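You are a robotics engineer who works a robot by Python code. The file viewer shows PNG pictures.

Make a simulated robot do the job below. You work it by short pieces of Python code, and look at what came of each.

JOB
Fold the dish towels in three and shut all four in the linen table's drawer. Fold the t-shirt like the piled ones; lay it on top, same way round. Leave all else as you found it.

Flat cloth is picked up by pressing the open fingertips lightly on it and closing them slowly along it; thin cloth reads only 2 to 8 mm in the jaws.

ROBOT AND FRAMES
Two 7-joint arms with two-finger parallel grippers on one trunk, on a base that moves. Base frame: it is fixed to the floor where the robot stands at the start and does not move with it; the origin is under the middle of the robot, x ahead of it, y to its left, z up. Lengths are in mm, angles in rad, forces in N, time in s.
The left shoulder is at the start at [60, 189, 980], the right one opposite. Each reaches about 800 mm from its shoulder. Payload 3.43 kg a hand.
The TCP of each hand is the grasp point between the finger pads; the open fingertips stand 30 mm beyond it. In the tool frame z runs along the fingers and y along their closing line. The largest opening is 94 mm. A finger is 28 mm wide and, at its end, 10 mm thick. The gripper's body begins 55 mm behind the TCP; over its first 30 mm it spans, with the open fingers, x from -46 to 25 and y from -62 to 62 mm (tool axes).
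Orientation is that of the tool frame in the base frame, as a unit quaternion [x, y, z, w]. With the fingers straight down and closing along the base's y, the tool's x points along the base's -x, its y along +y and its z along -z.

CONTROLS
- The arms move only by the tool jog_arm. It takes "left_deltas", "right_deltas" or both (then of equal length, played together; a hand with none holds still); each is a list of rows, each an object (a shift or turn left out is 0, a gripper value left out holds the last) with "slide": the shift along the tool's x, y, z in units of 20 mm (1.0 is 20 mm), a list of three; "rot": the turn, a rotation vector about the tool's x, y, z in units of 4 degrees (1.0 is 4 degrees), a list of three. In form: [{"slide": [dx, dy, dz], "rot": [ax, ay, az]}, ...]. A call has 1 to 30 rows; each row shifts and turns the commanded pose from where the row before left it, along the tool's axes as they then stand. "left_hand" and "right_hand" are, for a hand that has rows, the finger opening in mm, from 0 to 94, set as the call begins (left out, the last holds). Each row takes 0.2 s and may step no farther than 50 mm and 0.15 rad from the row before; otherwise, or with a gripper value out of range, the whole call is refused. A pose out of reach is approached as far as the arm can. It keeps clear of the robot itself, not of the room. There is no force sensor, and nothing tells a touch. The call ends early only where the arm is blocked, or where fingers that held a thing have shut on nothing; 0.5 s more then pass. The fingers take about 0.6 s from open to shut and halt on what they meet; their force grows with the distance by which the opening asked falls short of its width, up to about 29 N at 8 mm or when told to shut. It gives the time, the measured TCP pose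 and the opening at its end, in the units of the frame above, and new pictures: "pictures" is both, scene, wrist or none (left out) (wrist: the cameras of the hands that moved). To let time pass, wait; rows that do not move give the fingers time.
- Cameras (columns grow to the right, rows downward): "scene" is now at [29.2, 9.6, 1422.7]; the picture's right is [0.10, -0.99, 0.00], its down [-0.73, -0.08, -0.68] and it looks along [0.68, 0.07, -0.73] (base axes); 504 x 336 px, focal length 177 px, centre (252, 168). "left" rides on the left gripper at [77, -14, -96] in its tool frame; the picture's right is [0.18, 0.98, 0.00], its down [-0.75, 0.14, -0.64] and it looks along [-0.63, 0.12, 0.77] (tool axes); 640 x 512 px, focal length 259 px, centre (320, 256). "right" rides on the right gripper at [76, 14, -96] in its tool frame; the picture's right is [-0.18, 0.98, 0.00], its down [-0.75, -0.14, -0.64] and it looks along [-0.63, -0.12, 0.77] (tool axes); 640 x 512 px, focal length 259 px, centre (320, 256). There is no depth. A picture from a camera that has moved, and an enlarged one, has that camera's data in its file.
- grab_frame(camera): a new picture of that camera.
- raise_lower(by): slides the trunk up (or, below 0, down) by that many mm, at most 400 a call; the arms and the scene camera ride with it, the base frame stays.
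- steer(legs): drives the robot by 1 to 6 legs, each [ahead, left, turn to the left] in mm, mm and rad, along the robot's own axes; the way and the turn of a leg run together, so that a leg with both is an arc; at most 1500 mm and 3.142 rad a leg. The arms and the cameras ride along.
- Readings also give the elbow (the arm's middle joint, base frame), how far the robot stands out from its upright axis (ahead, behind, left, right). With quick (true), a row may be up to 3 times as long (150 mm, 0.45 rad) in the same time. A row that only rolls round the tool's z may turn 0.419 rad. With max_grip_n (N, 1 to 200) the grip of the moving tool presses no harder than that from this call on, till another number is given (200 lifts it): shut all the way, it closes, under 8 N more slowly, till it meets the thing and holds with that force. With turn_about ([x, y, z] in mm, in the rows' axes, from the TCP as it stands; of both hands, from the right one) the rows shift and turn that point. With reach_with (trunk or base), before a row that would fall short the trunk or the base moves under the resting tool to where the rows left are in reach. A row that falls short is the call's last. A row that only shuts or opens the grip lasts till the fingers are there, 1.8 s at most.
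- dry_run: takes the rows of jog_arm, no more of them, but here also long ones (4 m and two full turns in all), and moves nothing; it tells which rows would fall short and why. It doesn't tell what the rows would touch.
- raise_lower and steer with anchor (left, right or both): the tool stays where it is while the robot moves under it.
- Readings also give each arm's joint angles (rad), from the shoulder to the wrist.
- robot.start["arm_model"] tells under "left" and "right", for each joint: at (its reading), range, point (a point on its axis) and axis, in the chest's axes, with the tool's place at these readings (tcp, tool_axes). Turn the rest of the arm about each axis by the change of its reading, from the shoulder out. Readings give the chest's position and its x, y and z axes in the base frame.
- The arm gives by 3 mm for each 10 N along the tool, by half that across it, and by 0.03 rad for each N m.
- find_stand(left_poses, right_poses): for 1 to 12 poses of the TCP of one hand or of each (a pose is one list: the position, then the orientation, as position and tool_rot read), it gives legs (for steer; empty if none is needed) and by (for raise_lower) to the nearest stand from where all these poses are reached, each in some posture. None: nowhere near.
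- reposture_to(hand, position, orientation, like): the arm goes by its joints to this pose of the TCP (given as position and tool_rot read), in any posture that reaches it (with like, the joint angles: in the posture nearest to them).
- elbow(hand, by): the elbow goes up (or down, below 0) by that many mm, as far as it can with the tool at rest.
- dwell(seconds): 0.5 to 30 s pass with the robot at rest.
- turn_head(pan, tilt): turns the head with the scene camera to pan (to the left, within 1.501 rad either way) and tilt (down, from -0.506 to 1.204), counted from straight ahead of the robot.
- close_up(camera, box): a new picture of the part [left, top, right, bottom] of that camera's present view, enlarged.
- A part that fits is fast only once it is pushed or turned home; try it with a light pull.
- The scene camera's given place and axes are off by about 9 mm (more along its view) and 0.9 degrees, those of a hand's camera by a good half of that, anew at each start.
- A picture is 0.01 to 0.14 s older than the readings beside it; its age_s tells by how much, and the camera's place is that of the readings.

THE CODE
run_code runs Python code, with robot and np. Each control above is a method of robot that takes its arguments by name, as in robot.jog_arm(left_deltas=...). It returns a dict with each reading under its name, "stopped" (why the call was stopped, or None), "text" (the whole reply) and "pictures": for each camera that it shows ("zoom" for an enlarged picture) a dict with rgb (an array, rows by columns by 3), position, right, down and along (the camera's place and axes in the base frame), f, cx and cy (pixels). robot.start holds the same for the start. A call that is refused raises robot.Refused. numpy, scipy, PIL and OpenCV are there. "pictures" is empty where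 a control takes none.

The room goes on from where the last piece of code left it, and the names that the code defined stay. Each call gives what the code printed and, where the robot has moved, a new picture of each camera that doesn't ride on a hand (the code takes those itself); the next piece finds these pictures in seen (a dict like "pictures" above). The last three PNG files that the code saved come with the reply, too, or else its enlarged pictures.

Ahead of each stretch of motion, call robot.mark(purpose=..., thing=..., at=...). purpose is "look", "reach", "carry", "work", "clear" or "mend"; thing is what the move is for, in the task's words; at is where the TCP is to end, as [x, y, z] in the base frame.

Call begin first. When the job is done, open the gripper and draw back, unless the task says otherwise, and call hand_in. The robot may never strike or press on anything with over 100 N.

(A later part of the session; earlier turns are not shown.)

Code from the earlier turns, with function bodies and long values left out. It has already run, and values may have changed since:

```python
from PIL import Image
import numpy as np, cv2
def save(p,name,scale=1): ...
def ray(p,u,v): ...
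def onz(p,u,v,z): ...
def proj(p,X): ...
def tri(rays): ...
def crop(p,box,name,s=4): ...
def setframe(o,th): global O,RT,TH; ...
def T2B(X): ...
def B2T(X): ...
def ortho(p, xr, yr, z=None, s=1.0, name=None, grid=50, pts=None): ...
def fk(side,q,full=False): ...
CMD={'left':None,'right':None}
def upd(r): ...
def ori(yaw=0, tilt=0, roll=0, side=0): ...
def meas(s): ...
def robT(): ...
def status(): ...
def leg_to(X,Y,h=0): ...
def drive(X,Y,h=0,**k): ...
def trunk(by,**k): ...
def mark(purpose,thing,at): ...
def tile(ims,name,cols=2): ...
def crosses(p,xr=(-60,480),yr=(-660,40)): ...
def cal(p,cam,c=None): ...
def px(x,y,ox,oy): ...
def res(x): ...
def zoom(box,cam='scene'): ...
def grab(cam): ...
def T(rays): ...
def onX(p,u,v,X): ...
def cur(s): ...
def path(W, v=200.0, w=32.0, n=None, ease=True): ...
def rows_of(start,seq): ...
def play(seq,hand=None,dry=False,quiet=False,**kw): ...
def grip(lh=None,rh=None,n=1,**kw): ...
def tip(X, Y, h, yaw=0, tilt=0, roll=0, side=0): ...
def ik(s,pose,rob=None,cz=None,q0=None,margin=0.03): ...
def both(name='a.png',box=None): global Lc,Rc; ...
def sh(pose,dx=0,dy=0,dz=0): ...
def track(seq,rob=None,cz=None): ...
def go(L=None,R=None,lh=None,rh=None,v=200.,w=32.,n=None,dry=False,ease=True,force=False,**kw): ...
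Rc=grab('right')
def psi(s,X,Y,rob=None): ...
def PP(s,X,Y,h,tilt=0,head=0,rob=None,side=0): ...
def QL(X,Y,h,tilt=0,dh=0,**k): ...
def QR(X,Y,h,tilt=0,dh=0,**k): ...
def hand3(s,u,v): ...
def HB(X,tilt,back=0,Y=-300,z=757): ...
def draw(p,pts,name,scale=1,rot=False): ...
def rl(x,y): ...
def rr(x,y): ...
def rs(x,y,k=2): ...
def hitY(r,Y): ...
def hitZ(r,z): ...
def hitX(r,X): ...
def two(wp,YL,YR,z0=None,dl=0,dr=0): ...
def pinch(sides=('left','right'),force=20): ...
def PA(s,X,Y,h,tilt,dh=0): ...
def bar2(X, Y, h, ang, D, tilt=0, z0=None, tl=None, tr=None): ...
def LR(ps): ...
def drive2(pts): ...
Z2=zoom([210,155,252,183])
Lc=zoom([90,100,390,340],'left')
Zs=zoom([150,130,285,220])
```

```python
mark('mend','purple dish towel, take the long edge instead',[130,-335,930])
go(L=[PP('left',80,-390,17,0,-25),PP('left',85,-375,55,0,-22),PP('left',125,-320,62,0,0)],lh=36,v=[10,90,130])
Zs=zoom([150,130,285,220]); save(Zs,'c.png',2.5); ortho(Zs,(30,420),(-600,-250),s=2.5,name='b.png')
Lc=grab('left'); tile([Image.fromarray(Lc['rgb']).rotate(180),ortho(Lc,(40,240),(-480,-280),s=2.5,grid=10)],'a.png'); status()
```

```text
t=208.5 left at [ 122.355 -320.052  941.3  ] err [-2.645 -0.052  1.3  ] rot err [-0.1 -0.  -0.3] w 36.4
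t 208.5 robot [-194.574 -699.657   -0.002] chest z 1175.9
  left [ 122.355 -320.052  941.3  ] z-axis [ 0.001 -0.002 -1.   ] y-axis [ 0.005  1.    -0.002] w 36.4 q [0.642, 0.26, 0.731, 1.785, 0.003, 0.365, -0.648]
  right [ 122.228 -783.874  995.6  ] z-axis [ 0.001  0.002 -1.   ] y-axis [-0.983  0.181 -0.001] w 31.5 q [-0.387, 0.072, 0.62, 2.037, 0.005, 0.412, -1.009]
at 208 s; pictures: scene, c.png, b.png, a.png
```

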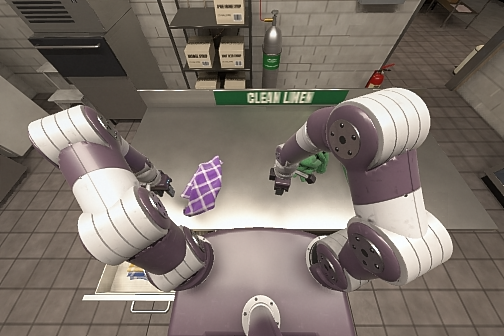

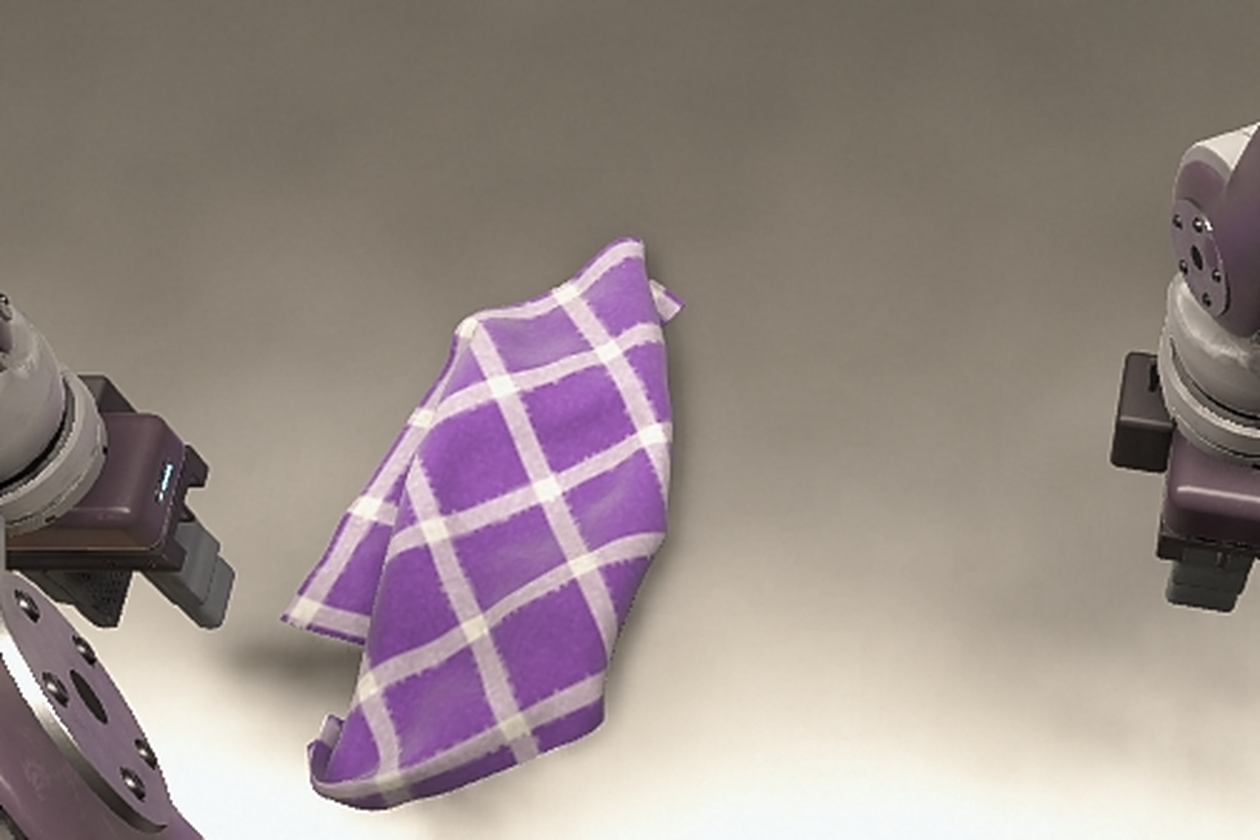

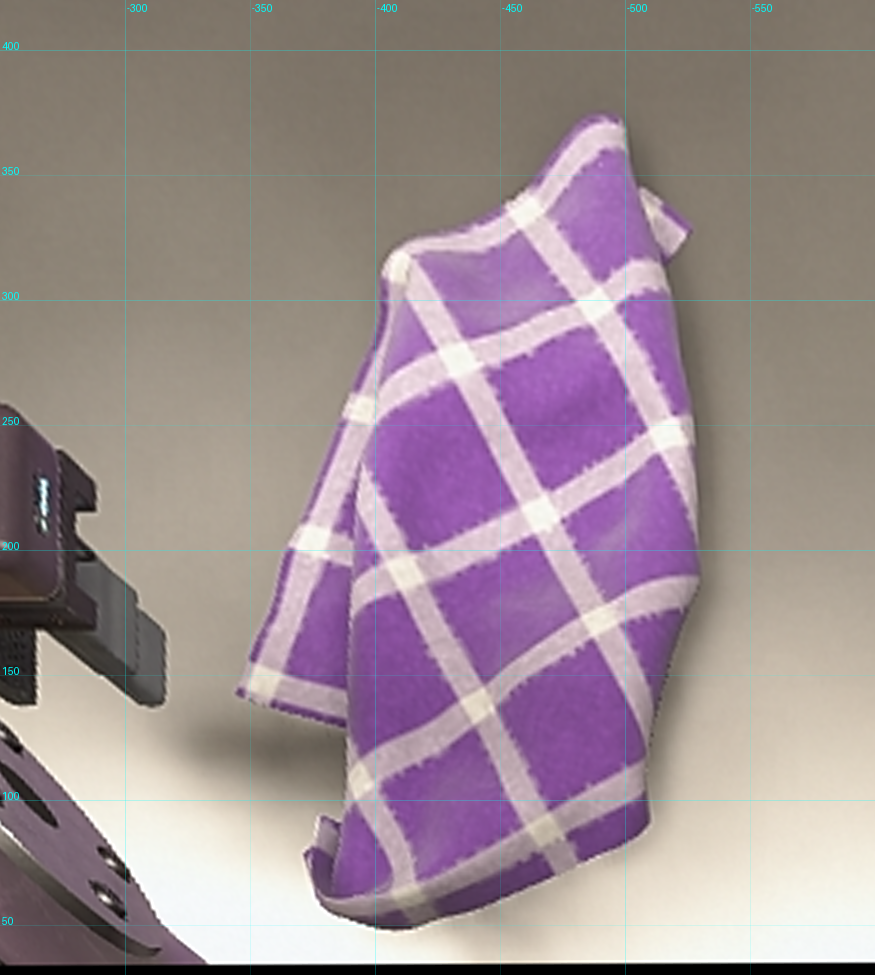

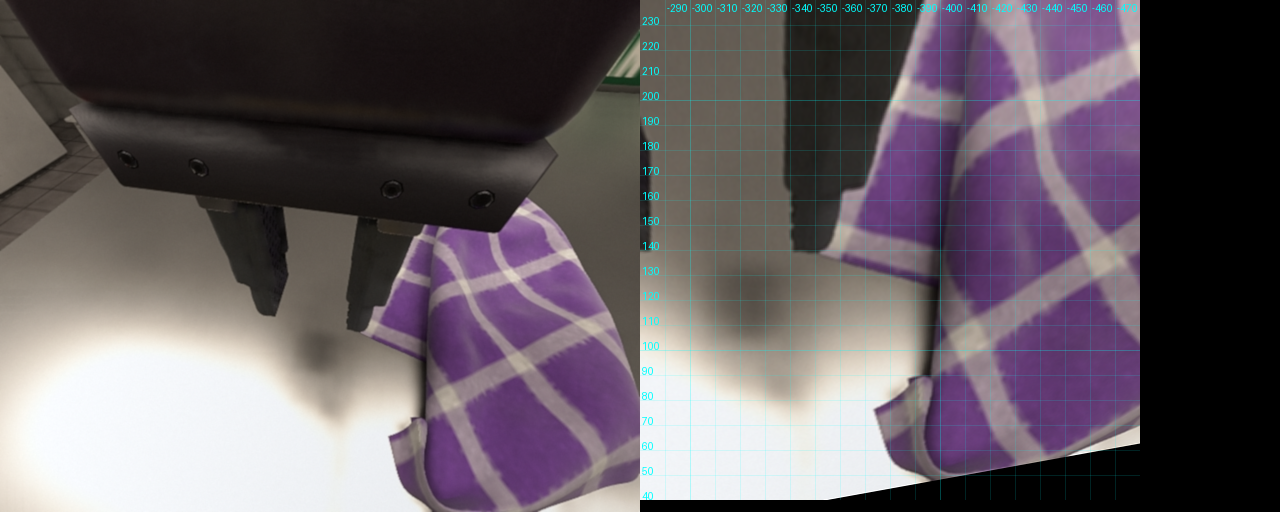

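```python
mark('reach','purple dish towel, long edge',[155,-368,905])
go(L=[PP('left',140,-340,60,0,-55),PP('left',155,-367,30,0,-112)],R=[PP('right',240,-640,105,10,60),PA('right',347,-492,48,22)],lh=34,rh=52,v=200,w=40)
both(); tile([ortho(Lc,(100,230),(-440,-310),s=4,grid=10),ortho(Rc,(290,420),(-560,-430),s=4,grid=10)],'b.png'); status()
```

```text
t=212.8 left at [ 151.957 -367.635  908.5  ] err [-3.043 -0.635  0.5  ] rot err [-0.1 -0.3  0.1] w 33.3
t=212.8 right at [ 339.025 -500.253  925.6  ] err [ 0.694 -1.101 -0.411] rot err [0.2 0.1 0.2] w 51.5
t 212.8 robot [-194.574 -699.657   -0.002] chest z 1175.8
  left [ 151.957 -367.635  908.5  ] z-axis [ 0.006 -0.002 -1.   ] y-axis [ 0.928 -0.373  0.006] w 33.3 q [0.469, 0.342, 0.77, 1.747, 0.016, 0.278, -2.433]
  right [ 339.025 -500.253  925.6  ] z-axis [ 0.287  0.242 -0.927] y-axis [-0.638  0.77   0.003] w 51.5 q [-0.686, 1.068, 0.269, 0.895, 0.012, 0.524, -0.017]
at 213 s; pictures: scene, a.png, b.png
```

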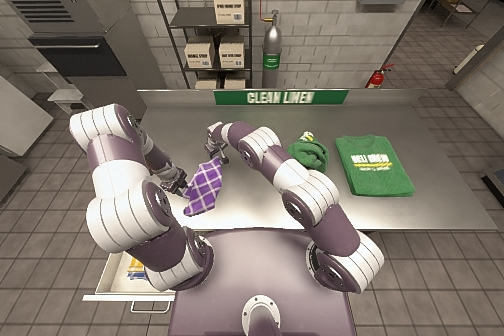

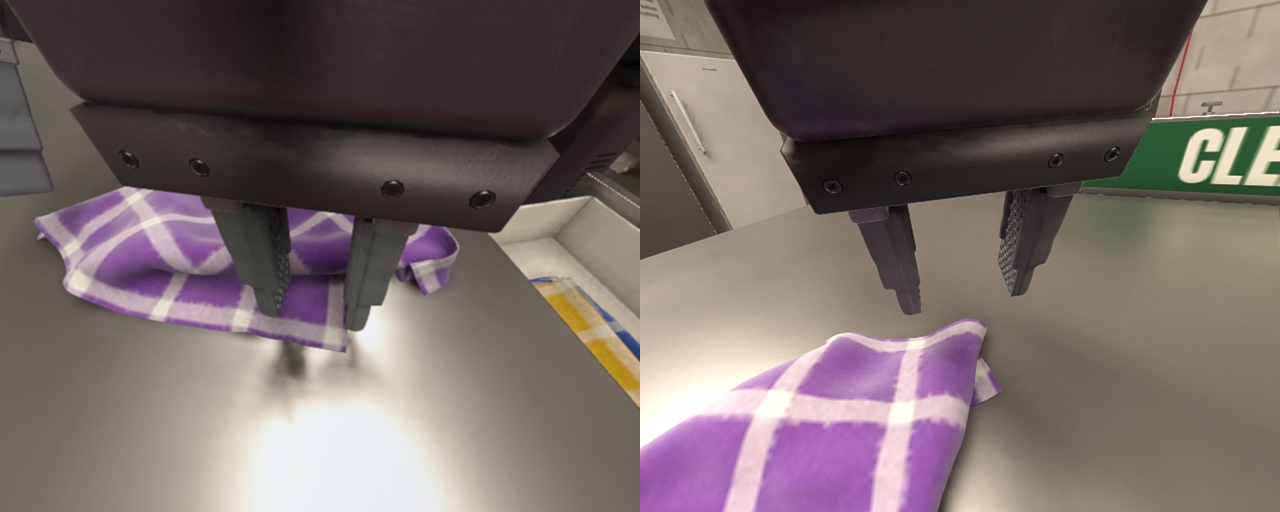

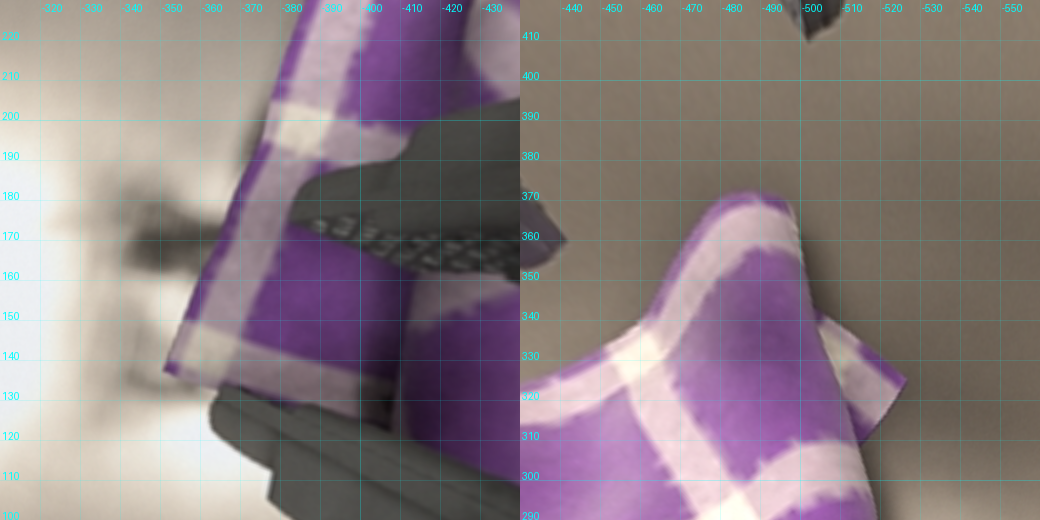

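```python
def sync(*ss):
    for s in ss or ('left','right'): CMD[s]=None
print('tip',T([rl(37,220),rr(977,320)]))
sync()
go(L=[PP('left',153,-370,8,0,-112),PP('left',153,-370,-1,0,-112)],R=[PA('right',354,-484,14,22),PA('right',356,-482,1,22)],v=[80,40])
mark('work','purple dish towel, pinch the long edge',[153,-370,878])
pinch()
both(box=[140,60,440,300])
```

```text
tip (array([ 355.506, -496.421,  864.37 ]), array([0.3, 0.3]))
t=214.3 left at [ 153.134 -369.736  880.4  ] err [0.134 0.264 3.4  ] rot err [0.1 0.1 0.1] w 33.0
t=214.3 right at [ 346.977 -489.693  879.6  ] err [-0.376 -0.514  0.589] rot err [ 0.2  0.1 -0. ] w 51.5
t=217.6 left at [ 154.048 -369.481  880.5  ] err [1.048 0.519 3.5  ] rot err [ 0.   0.  -0.2] w 2.6
t=217.6 right at [ 346.422 -489.585  880.2  ] err [-0.932 -0.407  1.189] rot err [-0.2  0.1 -0.4] w 2.6
at 218 s; pictures: scene, a.png
```

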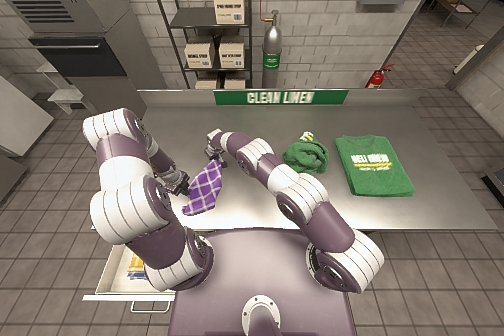

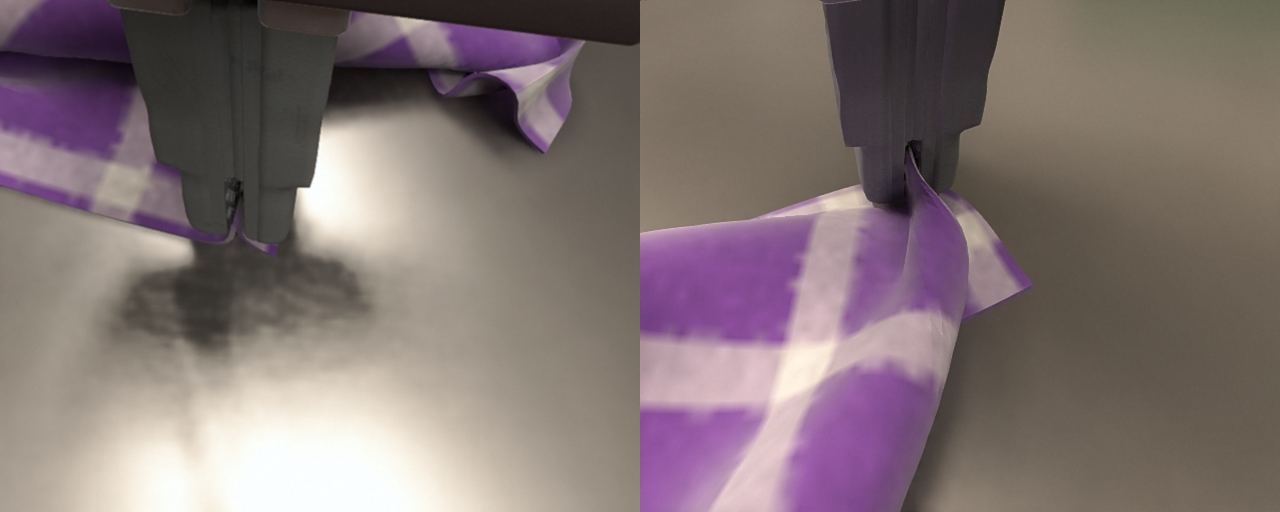

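```python
mark('work','purple dish towel, lift it open',[290,-370,1205])
def ln(P,ang,D): return P[0]+D*np.cos(np.radians(ang)),P[1]+D*np.sin(np.radians(ang))
L=[];R=[]
for P,ang,h,t,hl in(((160,-372),-31,50,4,-114),((220,-375),-40,190,18,-124),((290,-372),-50,330,30,-134)):
    Q=ln(P,ang,226); L.append(PP('left',*P,h,t,hl)); R.append(PP('right',*Q,h,max(24,t+12),38))
go(L=L,R=R,v=[110,190,190],lh=0,rh=0,max_grip_n=20)
Zs=zoom([160,70,310,190]); save(Zs,'c.png',2); both(); status()
```

```text
t=220.5 left at [ 277.795 -377.253 1208.8  ] err [ 2.048 -0.579 -0.486] rot err [-0.1  0.1  0.1] w 2.6
t=220.5 right at [ 417.432 -555.419 1206.2  ] err [-0.653  0.082  0.234] rot err [-0.  -0.1  0.1] w 2.6
t 220.5 robot [-194.574 -699.657   -0.002] chest z 1175.8
  left [ 277.795 -377.253 1208.8  ] z-axis [ 0.473  0.156 -0.867] y-axis [ 0.662 -0.712  0.233] w 2.6 q [0.318, -0.066, 0.387, 1.698, -0.003, 0.599, -2.649]
  right [ 417.432 -555.419 1206.2  ] z-axis [ 0.574  0.346 -0.742] y-axis [-0.59   0.803 -0.081] w 2.6 q [-0.546, 0.658, 0.162, 0.969, -0.002, 0.614, -0.12]
at 221 s; pictures: scene, c.png, a.png
```

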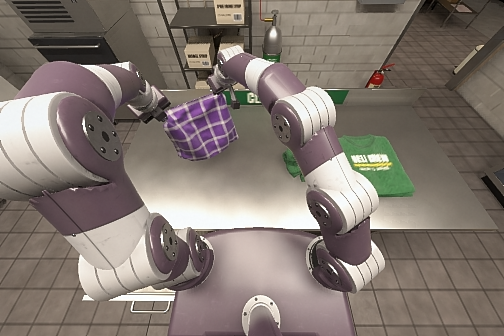

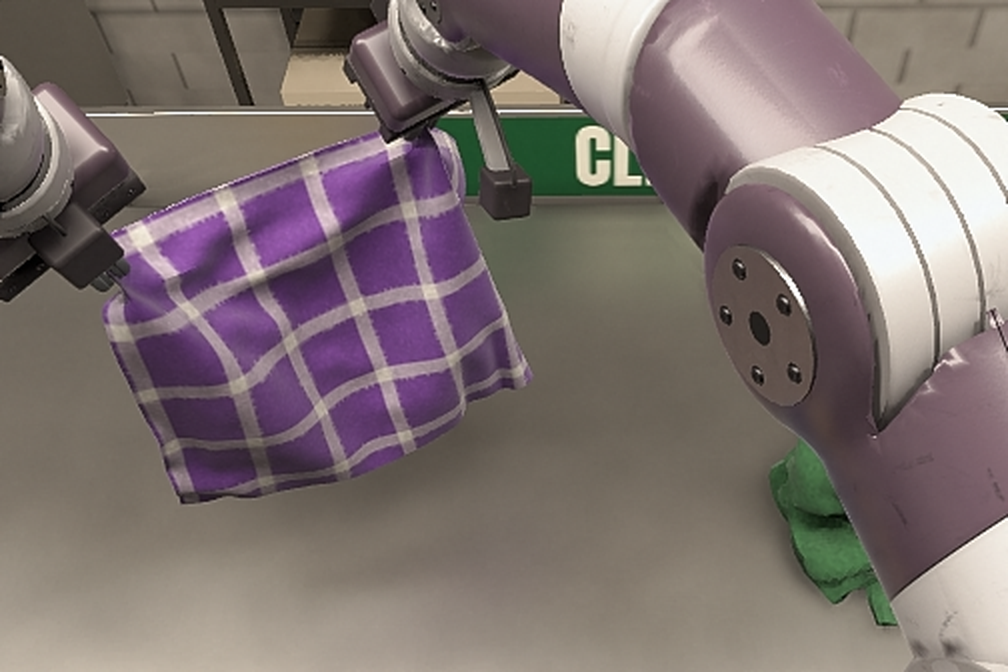

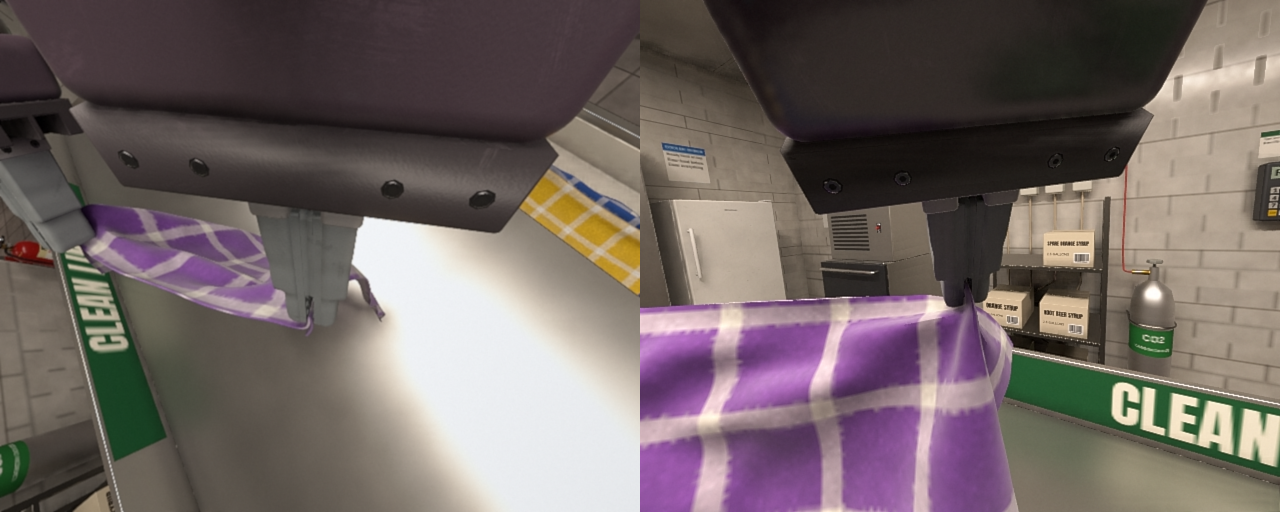

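```python
mark('work','purple dish towel, lay it out',[335,-375,885])
L=[];R=[]
for P,h,tl,tr in(((205,-465),318,20,30),((140,-530),285,8,20),((152,-522),255,6,20),((240,-452),140,4,24),((325,-382),30,2,30),((340,-370),5,0,32)):
    Q=ln(P,-50,226); L.append(PP('left',*P,h,tl,-138)); R.append(PP('right',*Q,h,tr,38))
if go(L=L,R=R,v=[130,100,70,150,150,70],dry=True):
    go(L=L,R=R,v=[130,100,70,150,150,70])
    Zs=zoom([150,110,300,220]); save(Zs,'c.png',2); both(); status()
```

```text
dry 26 rows: right hand would fall short: row 25 (row 25: the arm is stretched; short by 4.0 mm and 0.0 rad; the last pose is in reach with the trunk moved by -50.0 mm; with reach_with the robot looks for a place from which the rows are in reach)
left j5 [-0. -0. -0. -0.  0. -0. -0. -0. -0.  0.  0.  0.  0.  0.  0.  0.  0.  0.  0.  0.  0.  0.  0.  0.  0.  0.] 
   j6 [0.6 0.6 0.7 0.7 0.7 0.8 0.8 0.8 0.8 0.9 0.8 0.8 0.8 0.7 0.6 0.6 0.6 0.6 0.5 0.5 0.6 0.6 0.6 0.6 0.7 0.7] 
   end [ 0.293  0.969  0.345  1.134  0.     0.695 -2.7    0.   ]
right j5 [ 0.  0.  0.  0.  0.  0.  0.  0.  0. -0. -0. -0.  0.  0.  0.  0. -0. -0. -0. -0. -0. -0. -0. -0. -0. -0.] 
   j6 [0.6 0.6 0.6 0.6 0.7 0.7 0.7 0.7 0.7 0.7 0.7 0.6 0.6 0.6 0.5 0.5 0.5 0.5 0.5 0.5 0.5 0.5 0.5 0.6 0.7 0.7] 
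   end [-0.512  1.776 -0.215  0.342 -0.001  0.676 -0.152  1.716]
at 221 s; pictures: scene
```

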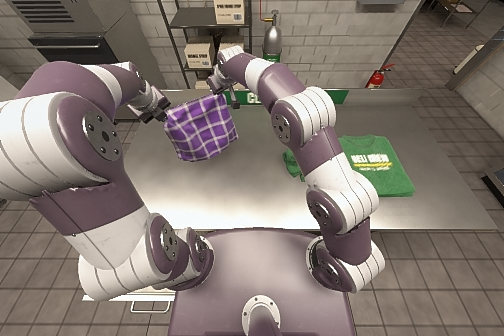

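```python
L=[];R=[]
for P,h,tl,tr in(((195,-470),318,20,30),((128,-538),285,8,20),((138,-530),255,6,20),((225,-460),140,4,24),((310,-390),30,2,31),((324,-378),5,0,33)):
    Q=ln(P,-50,226); L.append(PP('left',*P,h,tl,-138)); R.append(PP('right',*Q,h,tr,38))
go(L=L,R=R,v=[130,100,70,150,150,70])
Zs=zoom([150,110,300,220]); save(Zs,'c.png',2); both(); status()
```

```text
t=229.0 left at [ 324.089 -377.724  883.   ] err [0.089 0.276 0.   ] rot err [ 0.2  0.1 -0.2] w 2.6
t=229.0 right at [ 454.955 -559.521  882.9  ] err [-0.058 -0.414  0.58 ] rot err [-0.3 -0.2 -0.1] w 2.6
t 229.0 robot [-194.574 -699.657   -0.002] chest z 1182.2
  left [ 324.089 -377.724  883.   ] z-axis [-0.002  0.003 -1.   ] y-axis [ 0.667 -0.745 -0.004] w 2.6 q [0.286, 0.958, 0.302, 1.26, -0.005, 0.621, -2.69]
  right [ 454.955 -559.521  882.9  ] z-axis [ 0.479  0.261 -0.838] y-axis [-0.592  0.801 -0.09 ] w 2.6 q [-0.515, 1.438, 0.127, 0.559, -0.021, 0.438, -0.133]
at 229 s; pictures: scene, c.png, a.png
```

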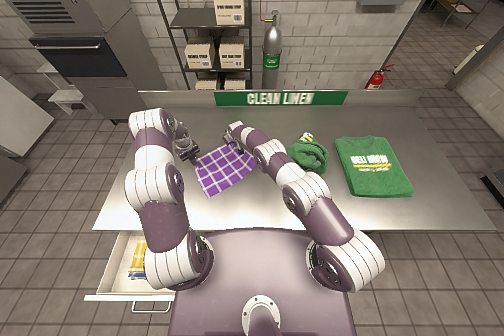

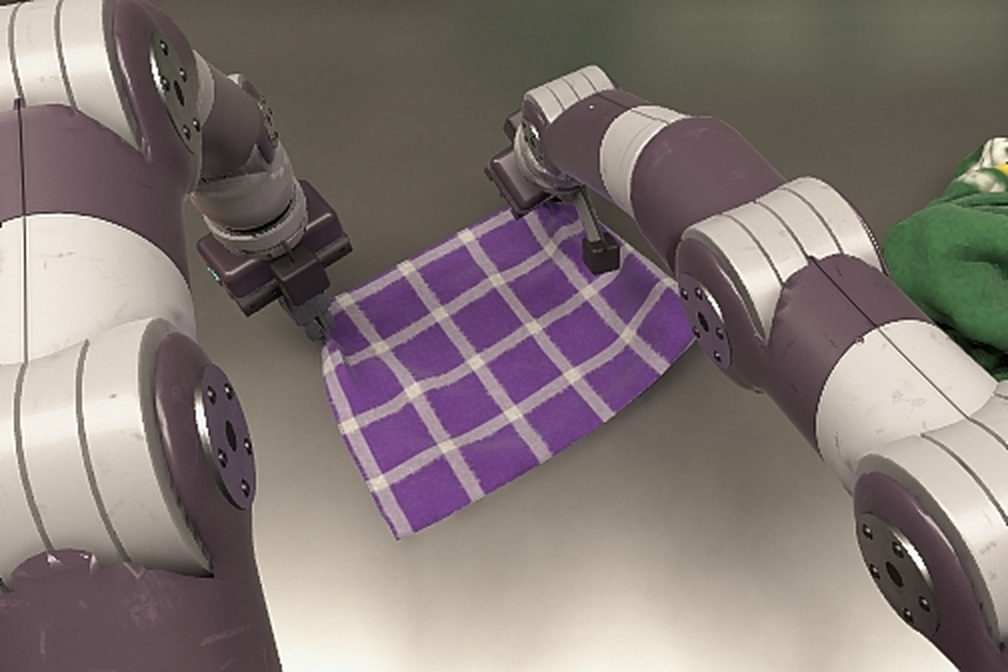

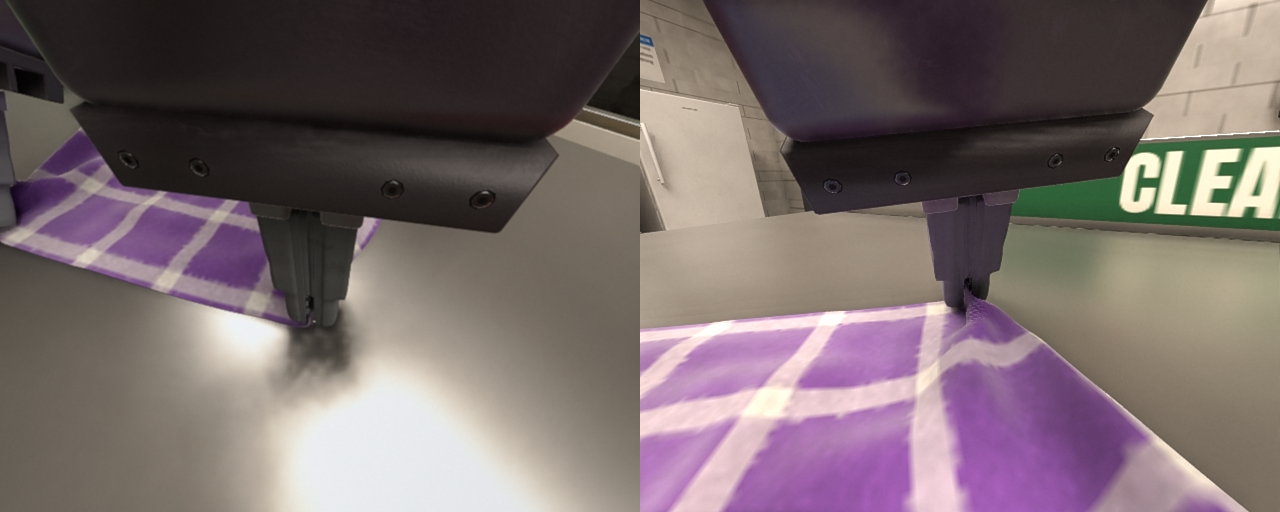

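```python
k=Zs['rgb'].shape
A1=hitZ(rs(403,262),849); A2=hitZ(rs(547,461),849); print(A1,A2,np.linalg.norm(A1-A2))
e1=hitZ(rs(466,230),849)-hitZ(rs(340,296),849); e2=hitZ(rs(612,420),849)-hitZ(rs(478,501),849)
print(np.degrees(np.arctan2(e1[1],e1[0])),np.degrees(np.arctan2(e2[1],e2[0])))
n=(A2-A1)/np.linalg.norm(A2-A1); PL=A1+15*n; PR=A2-15*n; ang=np.degrees(np.arctan2(n[1],n[0]))+90; print(PL,PR,ang)
mark('reach','purple dish towel, fold line',[PL[0],PL[1],915])
go(L=[PP('left',318,-371,7,0,-138),PP('left',322,-378,45,0,-139),PP('left',PL[0],PL[1],36,0,ang-90)],
   R=[PP('right',471,-554,8,33,38),PP('right',445,-570,60,27,38),PP('right',PR[0],PR[1],36,0,ang+90)],lh=46,rh=46,v=[18,130,170])
both(); tile([ortho(Lc,(PL[0]-80,PL[0]+80),(PL[1]-80,PL[1]+80),z=849,s=4,grid=10),ortho(Rc,(PR[0]-80,PR[0]+80),(PR[1]-80,PR[1]+80),z=849,s=4,grid=10)],'b.png')
Zs=zoom([165,120,300,210]); save(Zs,'c.png',2); status()
```

```text
[ 395.715 -439.416  849.   ] [ 202.01 -578.78  849.  ] 238.6293215363254
-54.61162003966839 -54.92427188022146
[ 383.539 -448.176  849.   ] [ 214.186 -570.019  849.   ] -54.26636203492353
t=232.1 left at [ 383.894 -448.229  913.   ] err [ 0.354 -0.053 -1.   ] rot err [ 0.1  0.3 -0.1] w 46.0
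t=232.1 right at [ 213.748 -570.26   911.6  ] err [-0.438 -0.241 -0.1  ] rot err [-0.1 -0.5 -0.3] w 46.3
t 232.1 robot [-194.574 -699.657   -0.002] chest z 1182.2
  left [ 383.894 -448.229  913.   ] z-axis [-0.006  0.001 -1.   ] y-axis [ 0.583 -0.813 -0.004] w 46.0 q [0.124, 1.063, 0.187, 1.063, -0.003, 0.831, -2.639]
  right [ 213.748 -570.26   911.6  ] z-axis [ 0.008 -0.002 -1.   ] y-axis [-0.579  0.815 -0.006] w 46.3 q [-0.745, 0.822, 0.417, 1.236, -0.012, 0.658, 0.133]
at 232 s; pictures: scene, a.png, b.png, c.png
```

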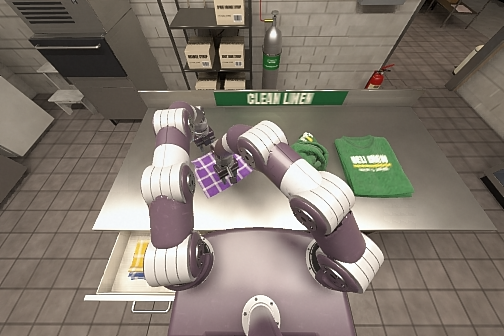

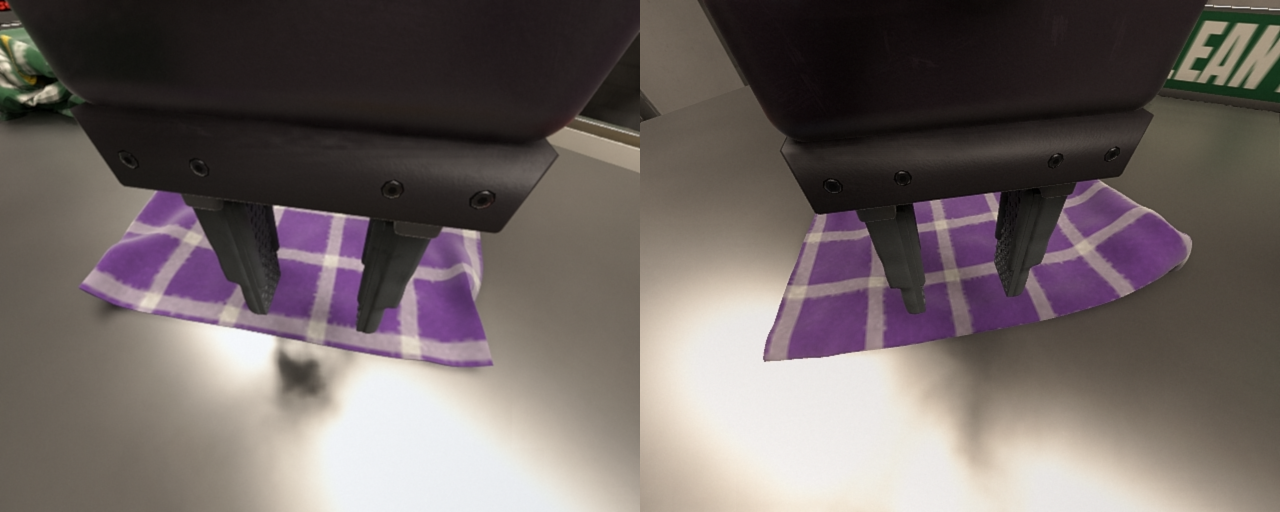

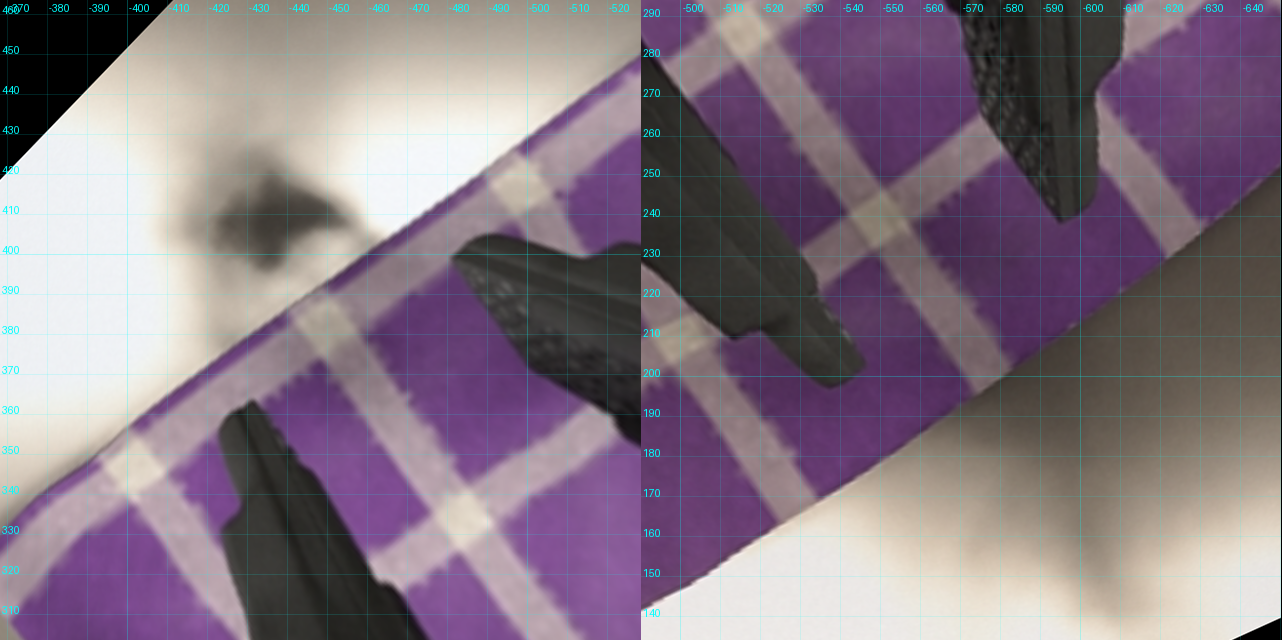

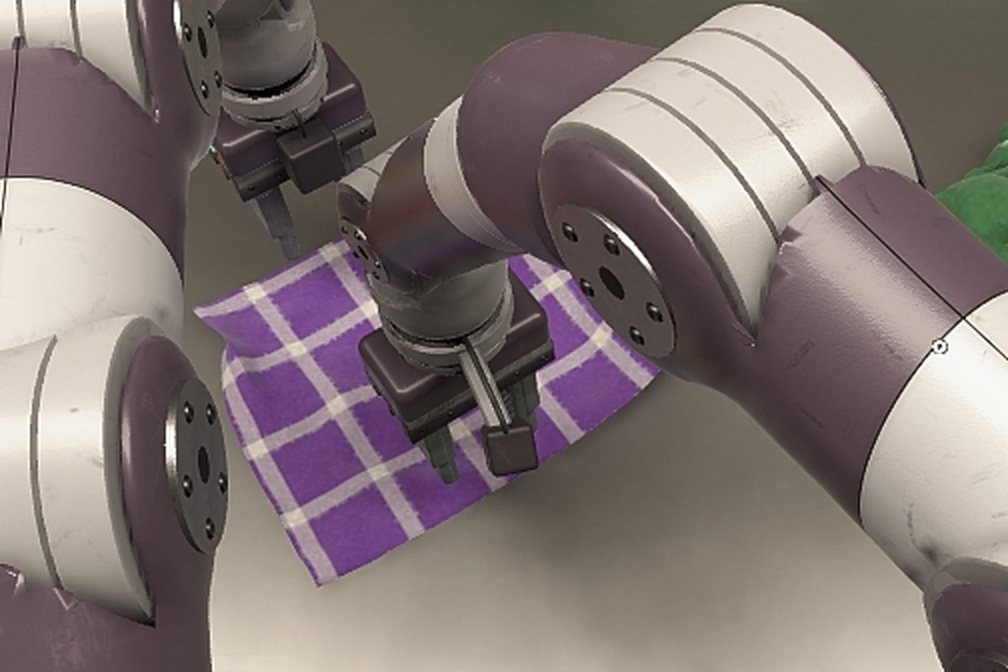

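```python
a=zoom([380,110,560,254],'right'); b=zoom([60,160,260,320],'right')
tile([Image.fromarray(a['rgb']).rotate(180),Image.fromarray(b['rgb']).rotate(180)],'a.png')
Z2=zoom([190,165,244,201]); save(Z2,'b.png',2)
```

```text
at 232 s; pictures: a.png, b.png
```

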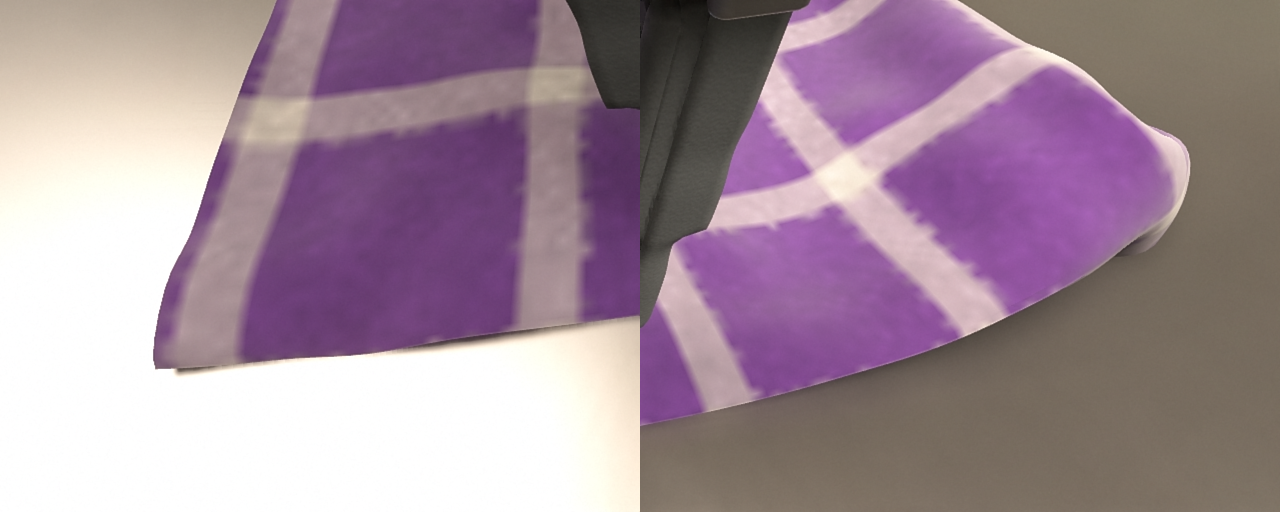

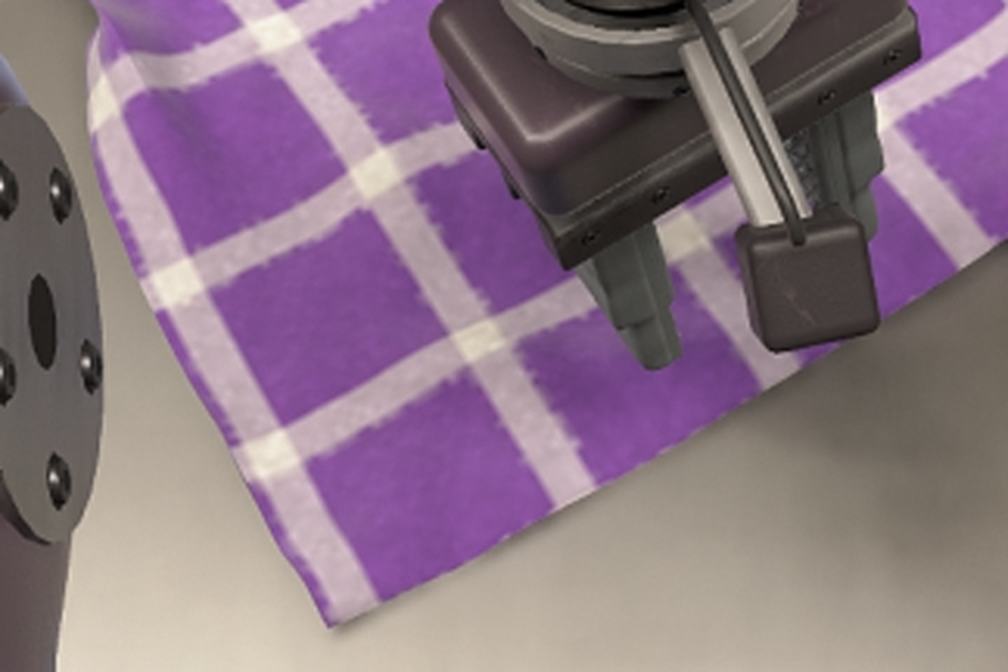

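```python
def rig(c,ang,h=(0,0),sep=185):
    d=np.array([np.cos(np.radians(ang)),np.sin(np.radians(ang))])*sep/2
    return PP('left',c[0]-d[0],c[1]-d[1],h[0],0,ang-50),PP('right',c[0]+d[0],c[1]+d[1],h[1],0,ang+90)
c0=np.array([268,-534.])
sync()
mark('mend','purple dish towel, open the tucked hem',[215,-458,878])
l0,r0=rig(c0,-55,(30,34)); l1,r1=rig(c0,-55,(0.5,1))
ps=[rig(c0+(np.array([38,-682])-c0)*k,-55-35*min(1,k*1.25),(0.5,1)) for k in(.25,.5,.8,1)]
ok=go(L=[PP('left',330,-420,45,0,-130),l0,l1]+[p[0] for p in ps],R=[PP('right',240,-620,42,0,36),r0,r1]+[p[1] for p in ps],v=[150,150,50,100,100,100,100],dry=True)
```

```text
dry 28 rows: right hand would fall short: row 26, 27, 28 (row 26: the arm would meet the robot's body; short by 6.0 mm and 0.0 rad; the last pose is in reach with the trunk moved by 50.0 mm; with reach_with the robot looks for a place from which the rows are in reach)
left j5 [-0. -0.  0.  0.  0.  0.  0.  0.  0.  0.  0.  0.  0.  0.  0.  0.  0.  0.  0. -0. -0. -0. -0. -0. -0. -0. -0. -0.] 
   j6 [ 0.8  0.7  0.6  0.5  0.4  0.3  0.3  0.3  0.3  0.2  0.2  0.2  0.2  0.1  0.1  0.1  0.1  0.   0.  -0.  -0.  -0.1 -0.1 -0.1 -0.1 -0.2 -0.2 -0.2] 
   end [-0.428  0.364  0.848  2.168 -0.004 -0.238 -2.01   0.   ]
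right j5 [-0. -0.  0.  0.  0.  0.  0.  0.  0.  0.  0.  0.  0.  0.  0.  0.  0.  0.  0.  0.  0.  0.  0.  0. -0. -0. -0. -0.] 
   j6 [ 0.6  0.6  0.6  0.7  0.8  0.8  0.9  0.9  0.9  0.8  0.8  0.8  0.7  0.6  0.5  0.5  0.4  0.4  0.3  0.3  0.2  0.2  0.1  0.  -0.  -0.1 -0.1 -0.2] 
   end [-0.592  0.329  0.895  2.07  -0.001 -0.151  0.591  0.   ]
at 232 s; pictures: scene
```

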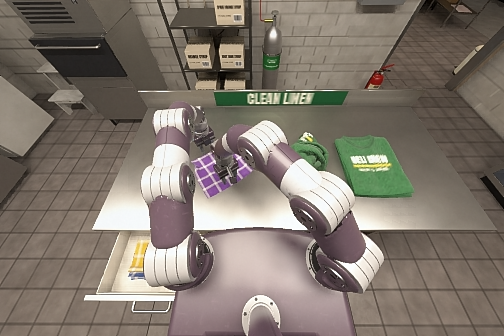

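```python
go(L=[PP('left',330,-420,45,0,-130),l0,l1],R=[PP('right',240,-620,42,0,36),r0,r1],v=[170,170,50])
e=[meas(s)[0][2]-CMD[s][0][2] for s in('left','right')]; print(e)
hh=(0.5+(e[0]-2),1+(e[1]-2)); print(hh)
ps=[rig(c0+(np.array([130,-682])-c0)*k,-55-35*k,hh) for k in(.1,.4,.7,1)]
go(**LR(ps),v=90)
both(); Zs=zoom([180,150,330,240]); save(Zs,'c.png',2)
```

```text
t=234.7 left at [ 214.848 -457.897  880.2  ] err [-0.096  0.331  1.7  ] rot err [ 0.3 -0.1 -0.1] w 45.8
t=234.7 right at [ 320.516 -609.531  877.1  ] err [-0.54   0.241  0.4  ] rot err [-0.3  0.5  0.1] w 46.3
[np.float64(1.6999999999999318), np.float64(0.39999999999997726)]
(np.float64(0.1999999999999318), np.float64(-0.6000000000000227))
t=238.4 left at [ 130.907 -589.646  880.3  ] err [ 0.907 -0.146  2.1  ] rot err [ 0.5  0.1 -0.2] w 46.0
t=238.4 right at [ 129.998 -775.368  878.6  ] err [-0.002 -0.868  3.5  ] rot err [-0.1  0.2  0.1] w 46.3
at 238 s; pictures: scene, a.png, c.png
```

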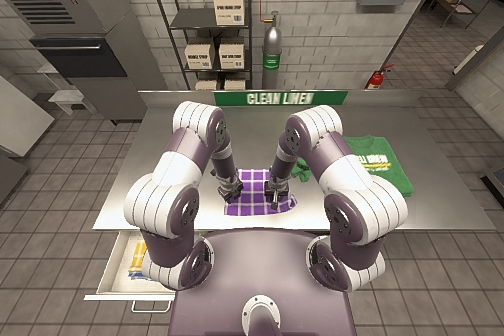

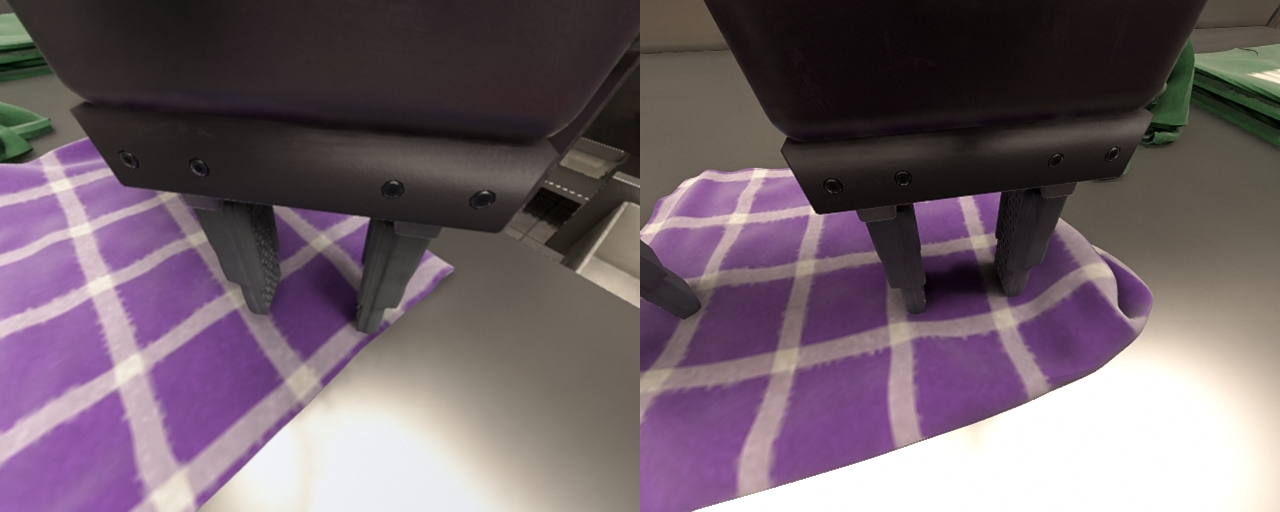

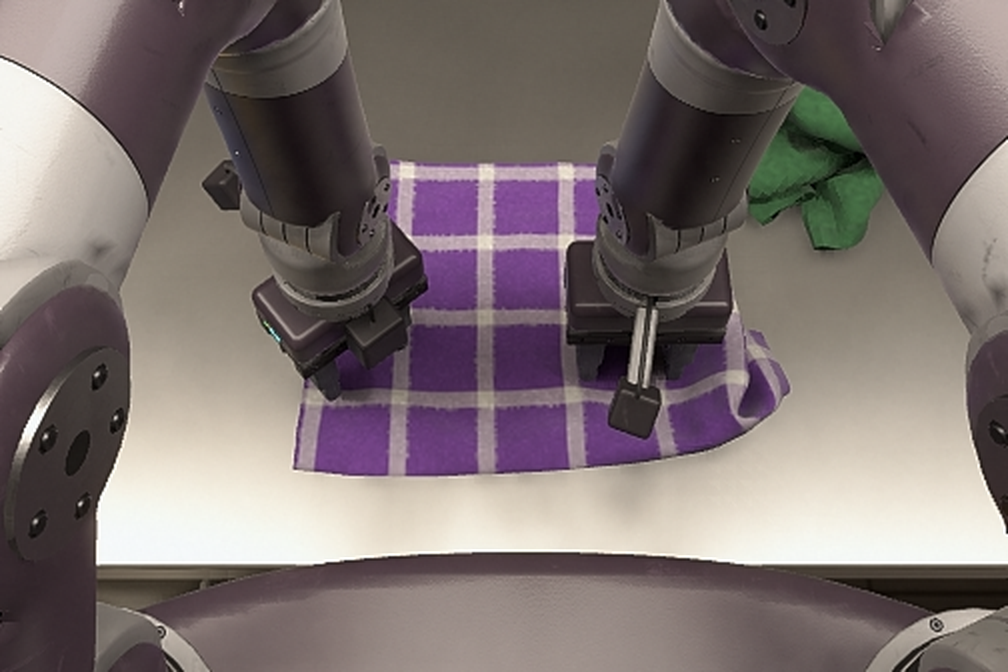

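```python
print([hitZ(rs(*uv),850).round() for uv in((295,468),(398,476),(487,474),(578,467),(668,457))])
keep=dict(CMD); r0_=robT(); 
drive(r0_[0]-100,r0_[1],r0_[2]); status()
both(); Zs=zoom([190,165,325,240]); save(Zs,'c.png',2)
```

```text
[array([  59., -553.,  850.]), array([  54., -621.,  850.]), array([  56., -678.,  850.]), array([  61., -737.,  850.]), array([  67., -795.,  850.])]
t 239.7 robot [-302.933 -700.197    0.006] chest z 1182.6
  left [  30.003 -589.253  880.2  ] z-axis [-0.005  0.006 -1.   ] y-axis [ 0.641 -0.767 -0.008] w 46.0 q [-0.284, 0.464, 0.707, 1.923, -0.112, 0.054, -2.049]
  right [  29.51  -775.056  878.1  ] z-axis [-0.01  -0.007 -1.   ] y-axis [-0.001  1.    -0.007] w 46.3 q [-0.41, 0.438, 0.778, 1.817, -0.024, 0.12, 0.433]
at 240 s; pictures: scene, a.png, c.png
```

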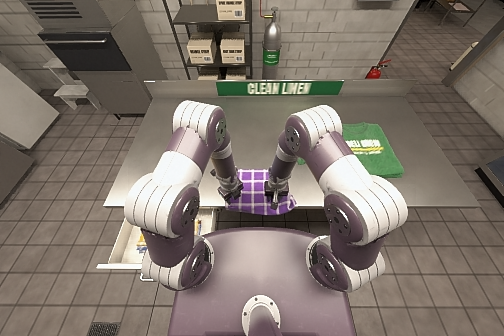

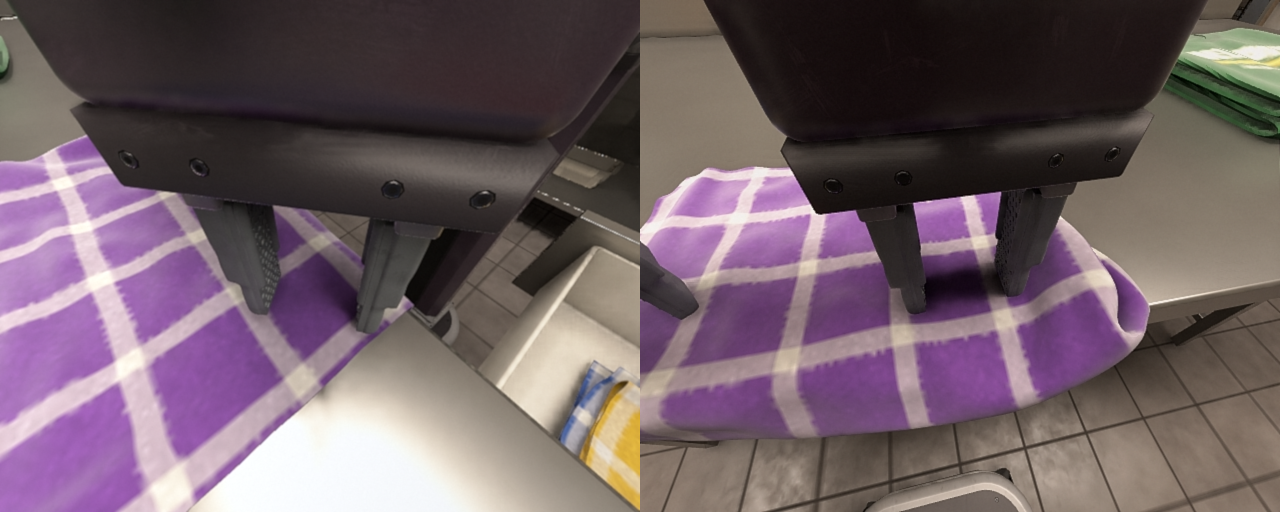

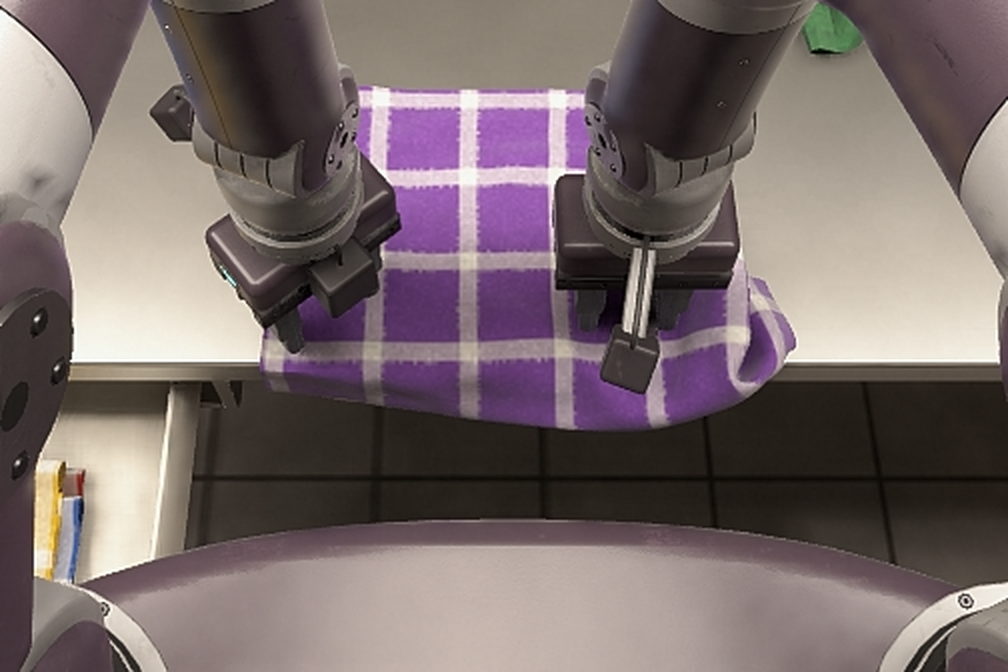

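```python
a=cur('left');b=cur('right')
go(L=[sh(a,95)],R=[sh(b,95)],v=90)
both(); Zs=zoom([190,150,325,240]); save(Zs,'c.png',2)
```

```text
t=243.6 left at [ 124.384 -588.742  880.2  ] err [-0.619  0.511  0.   ] rot err [ 0. -0.  0.] w 46.0
t=243.6 right at [ 123.137 -773.606  878.5  ] err [-1.374  1.45   0.4  ] rot err [-0.   0.1  0. ] w 46.0
at 244 s; pictures: scene, a.png, c.png
```

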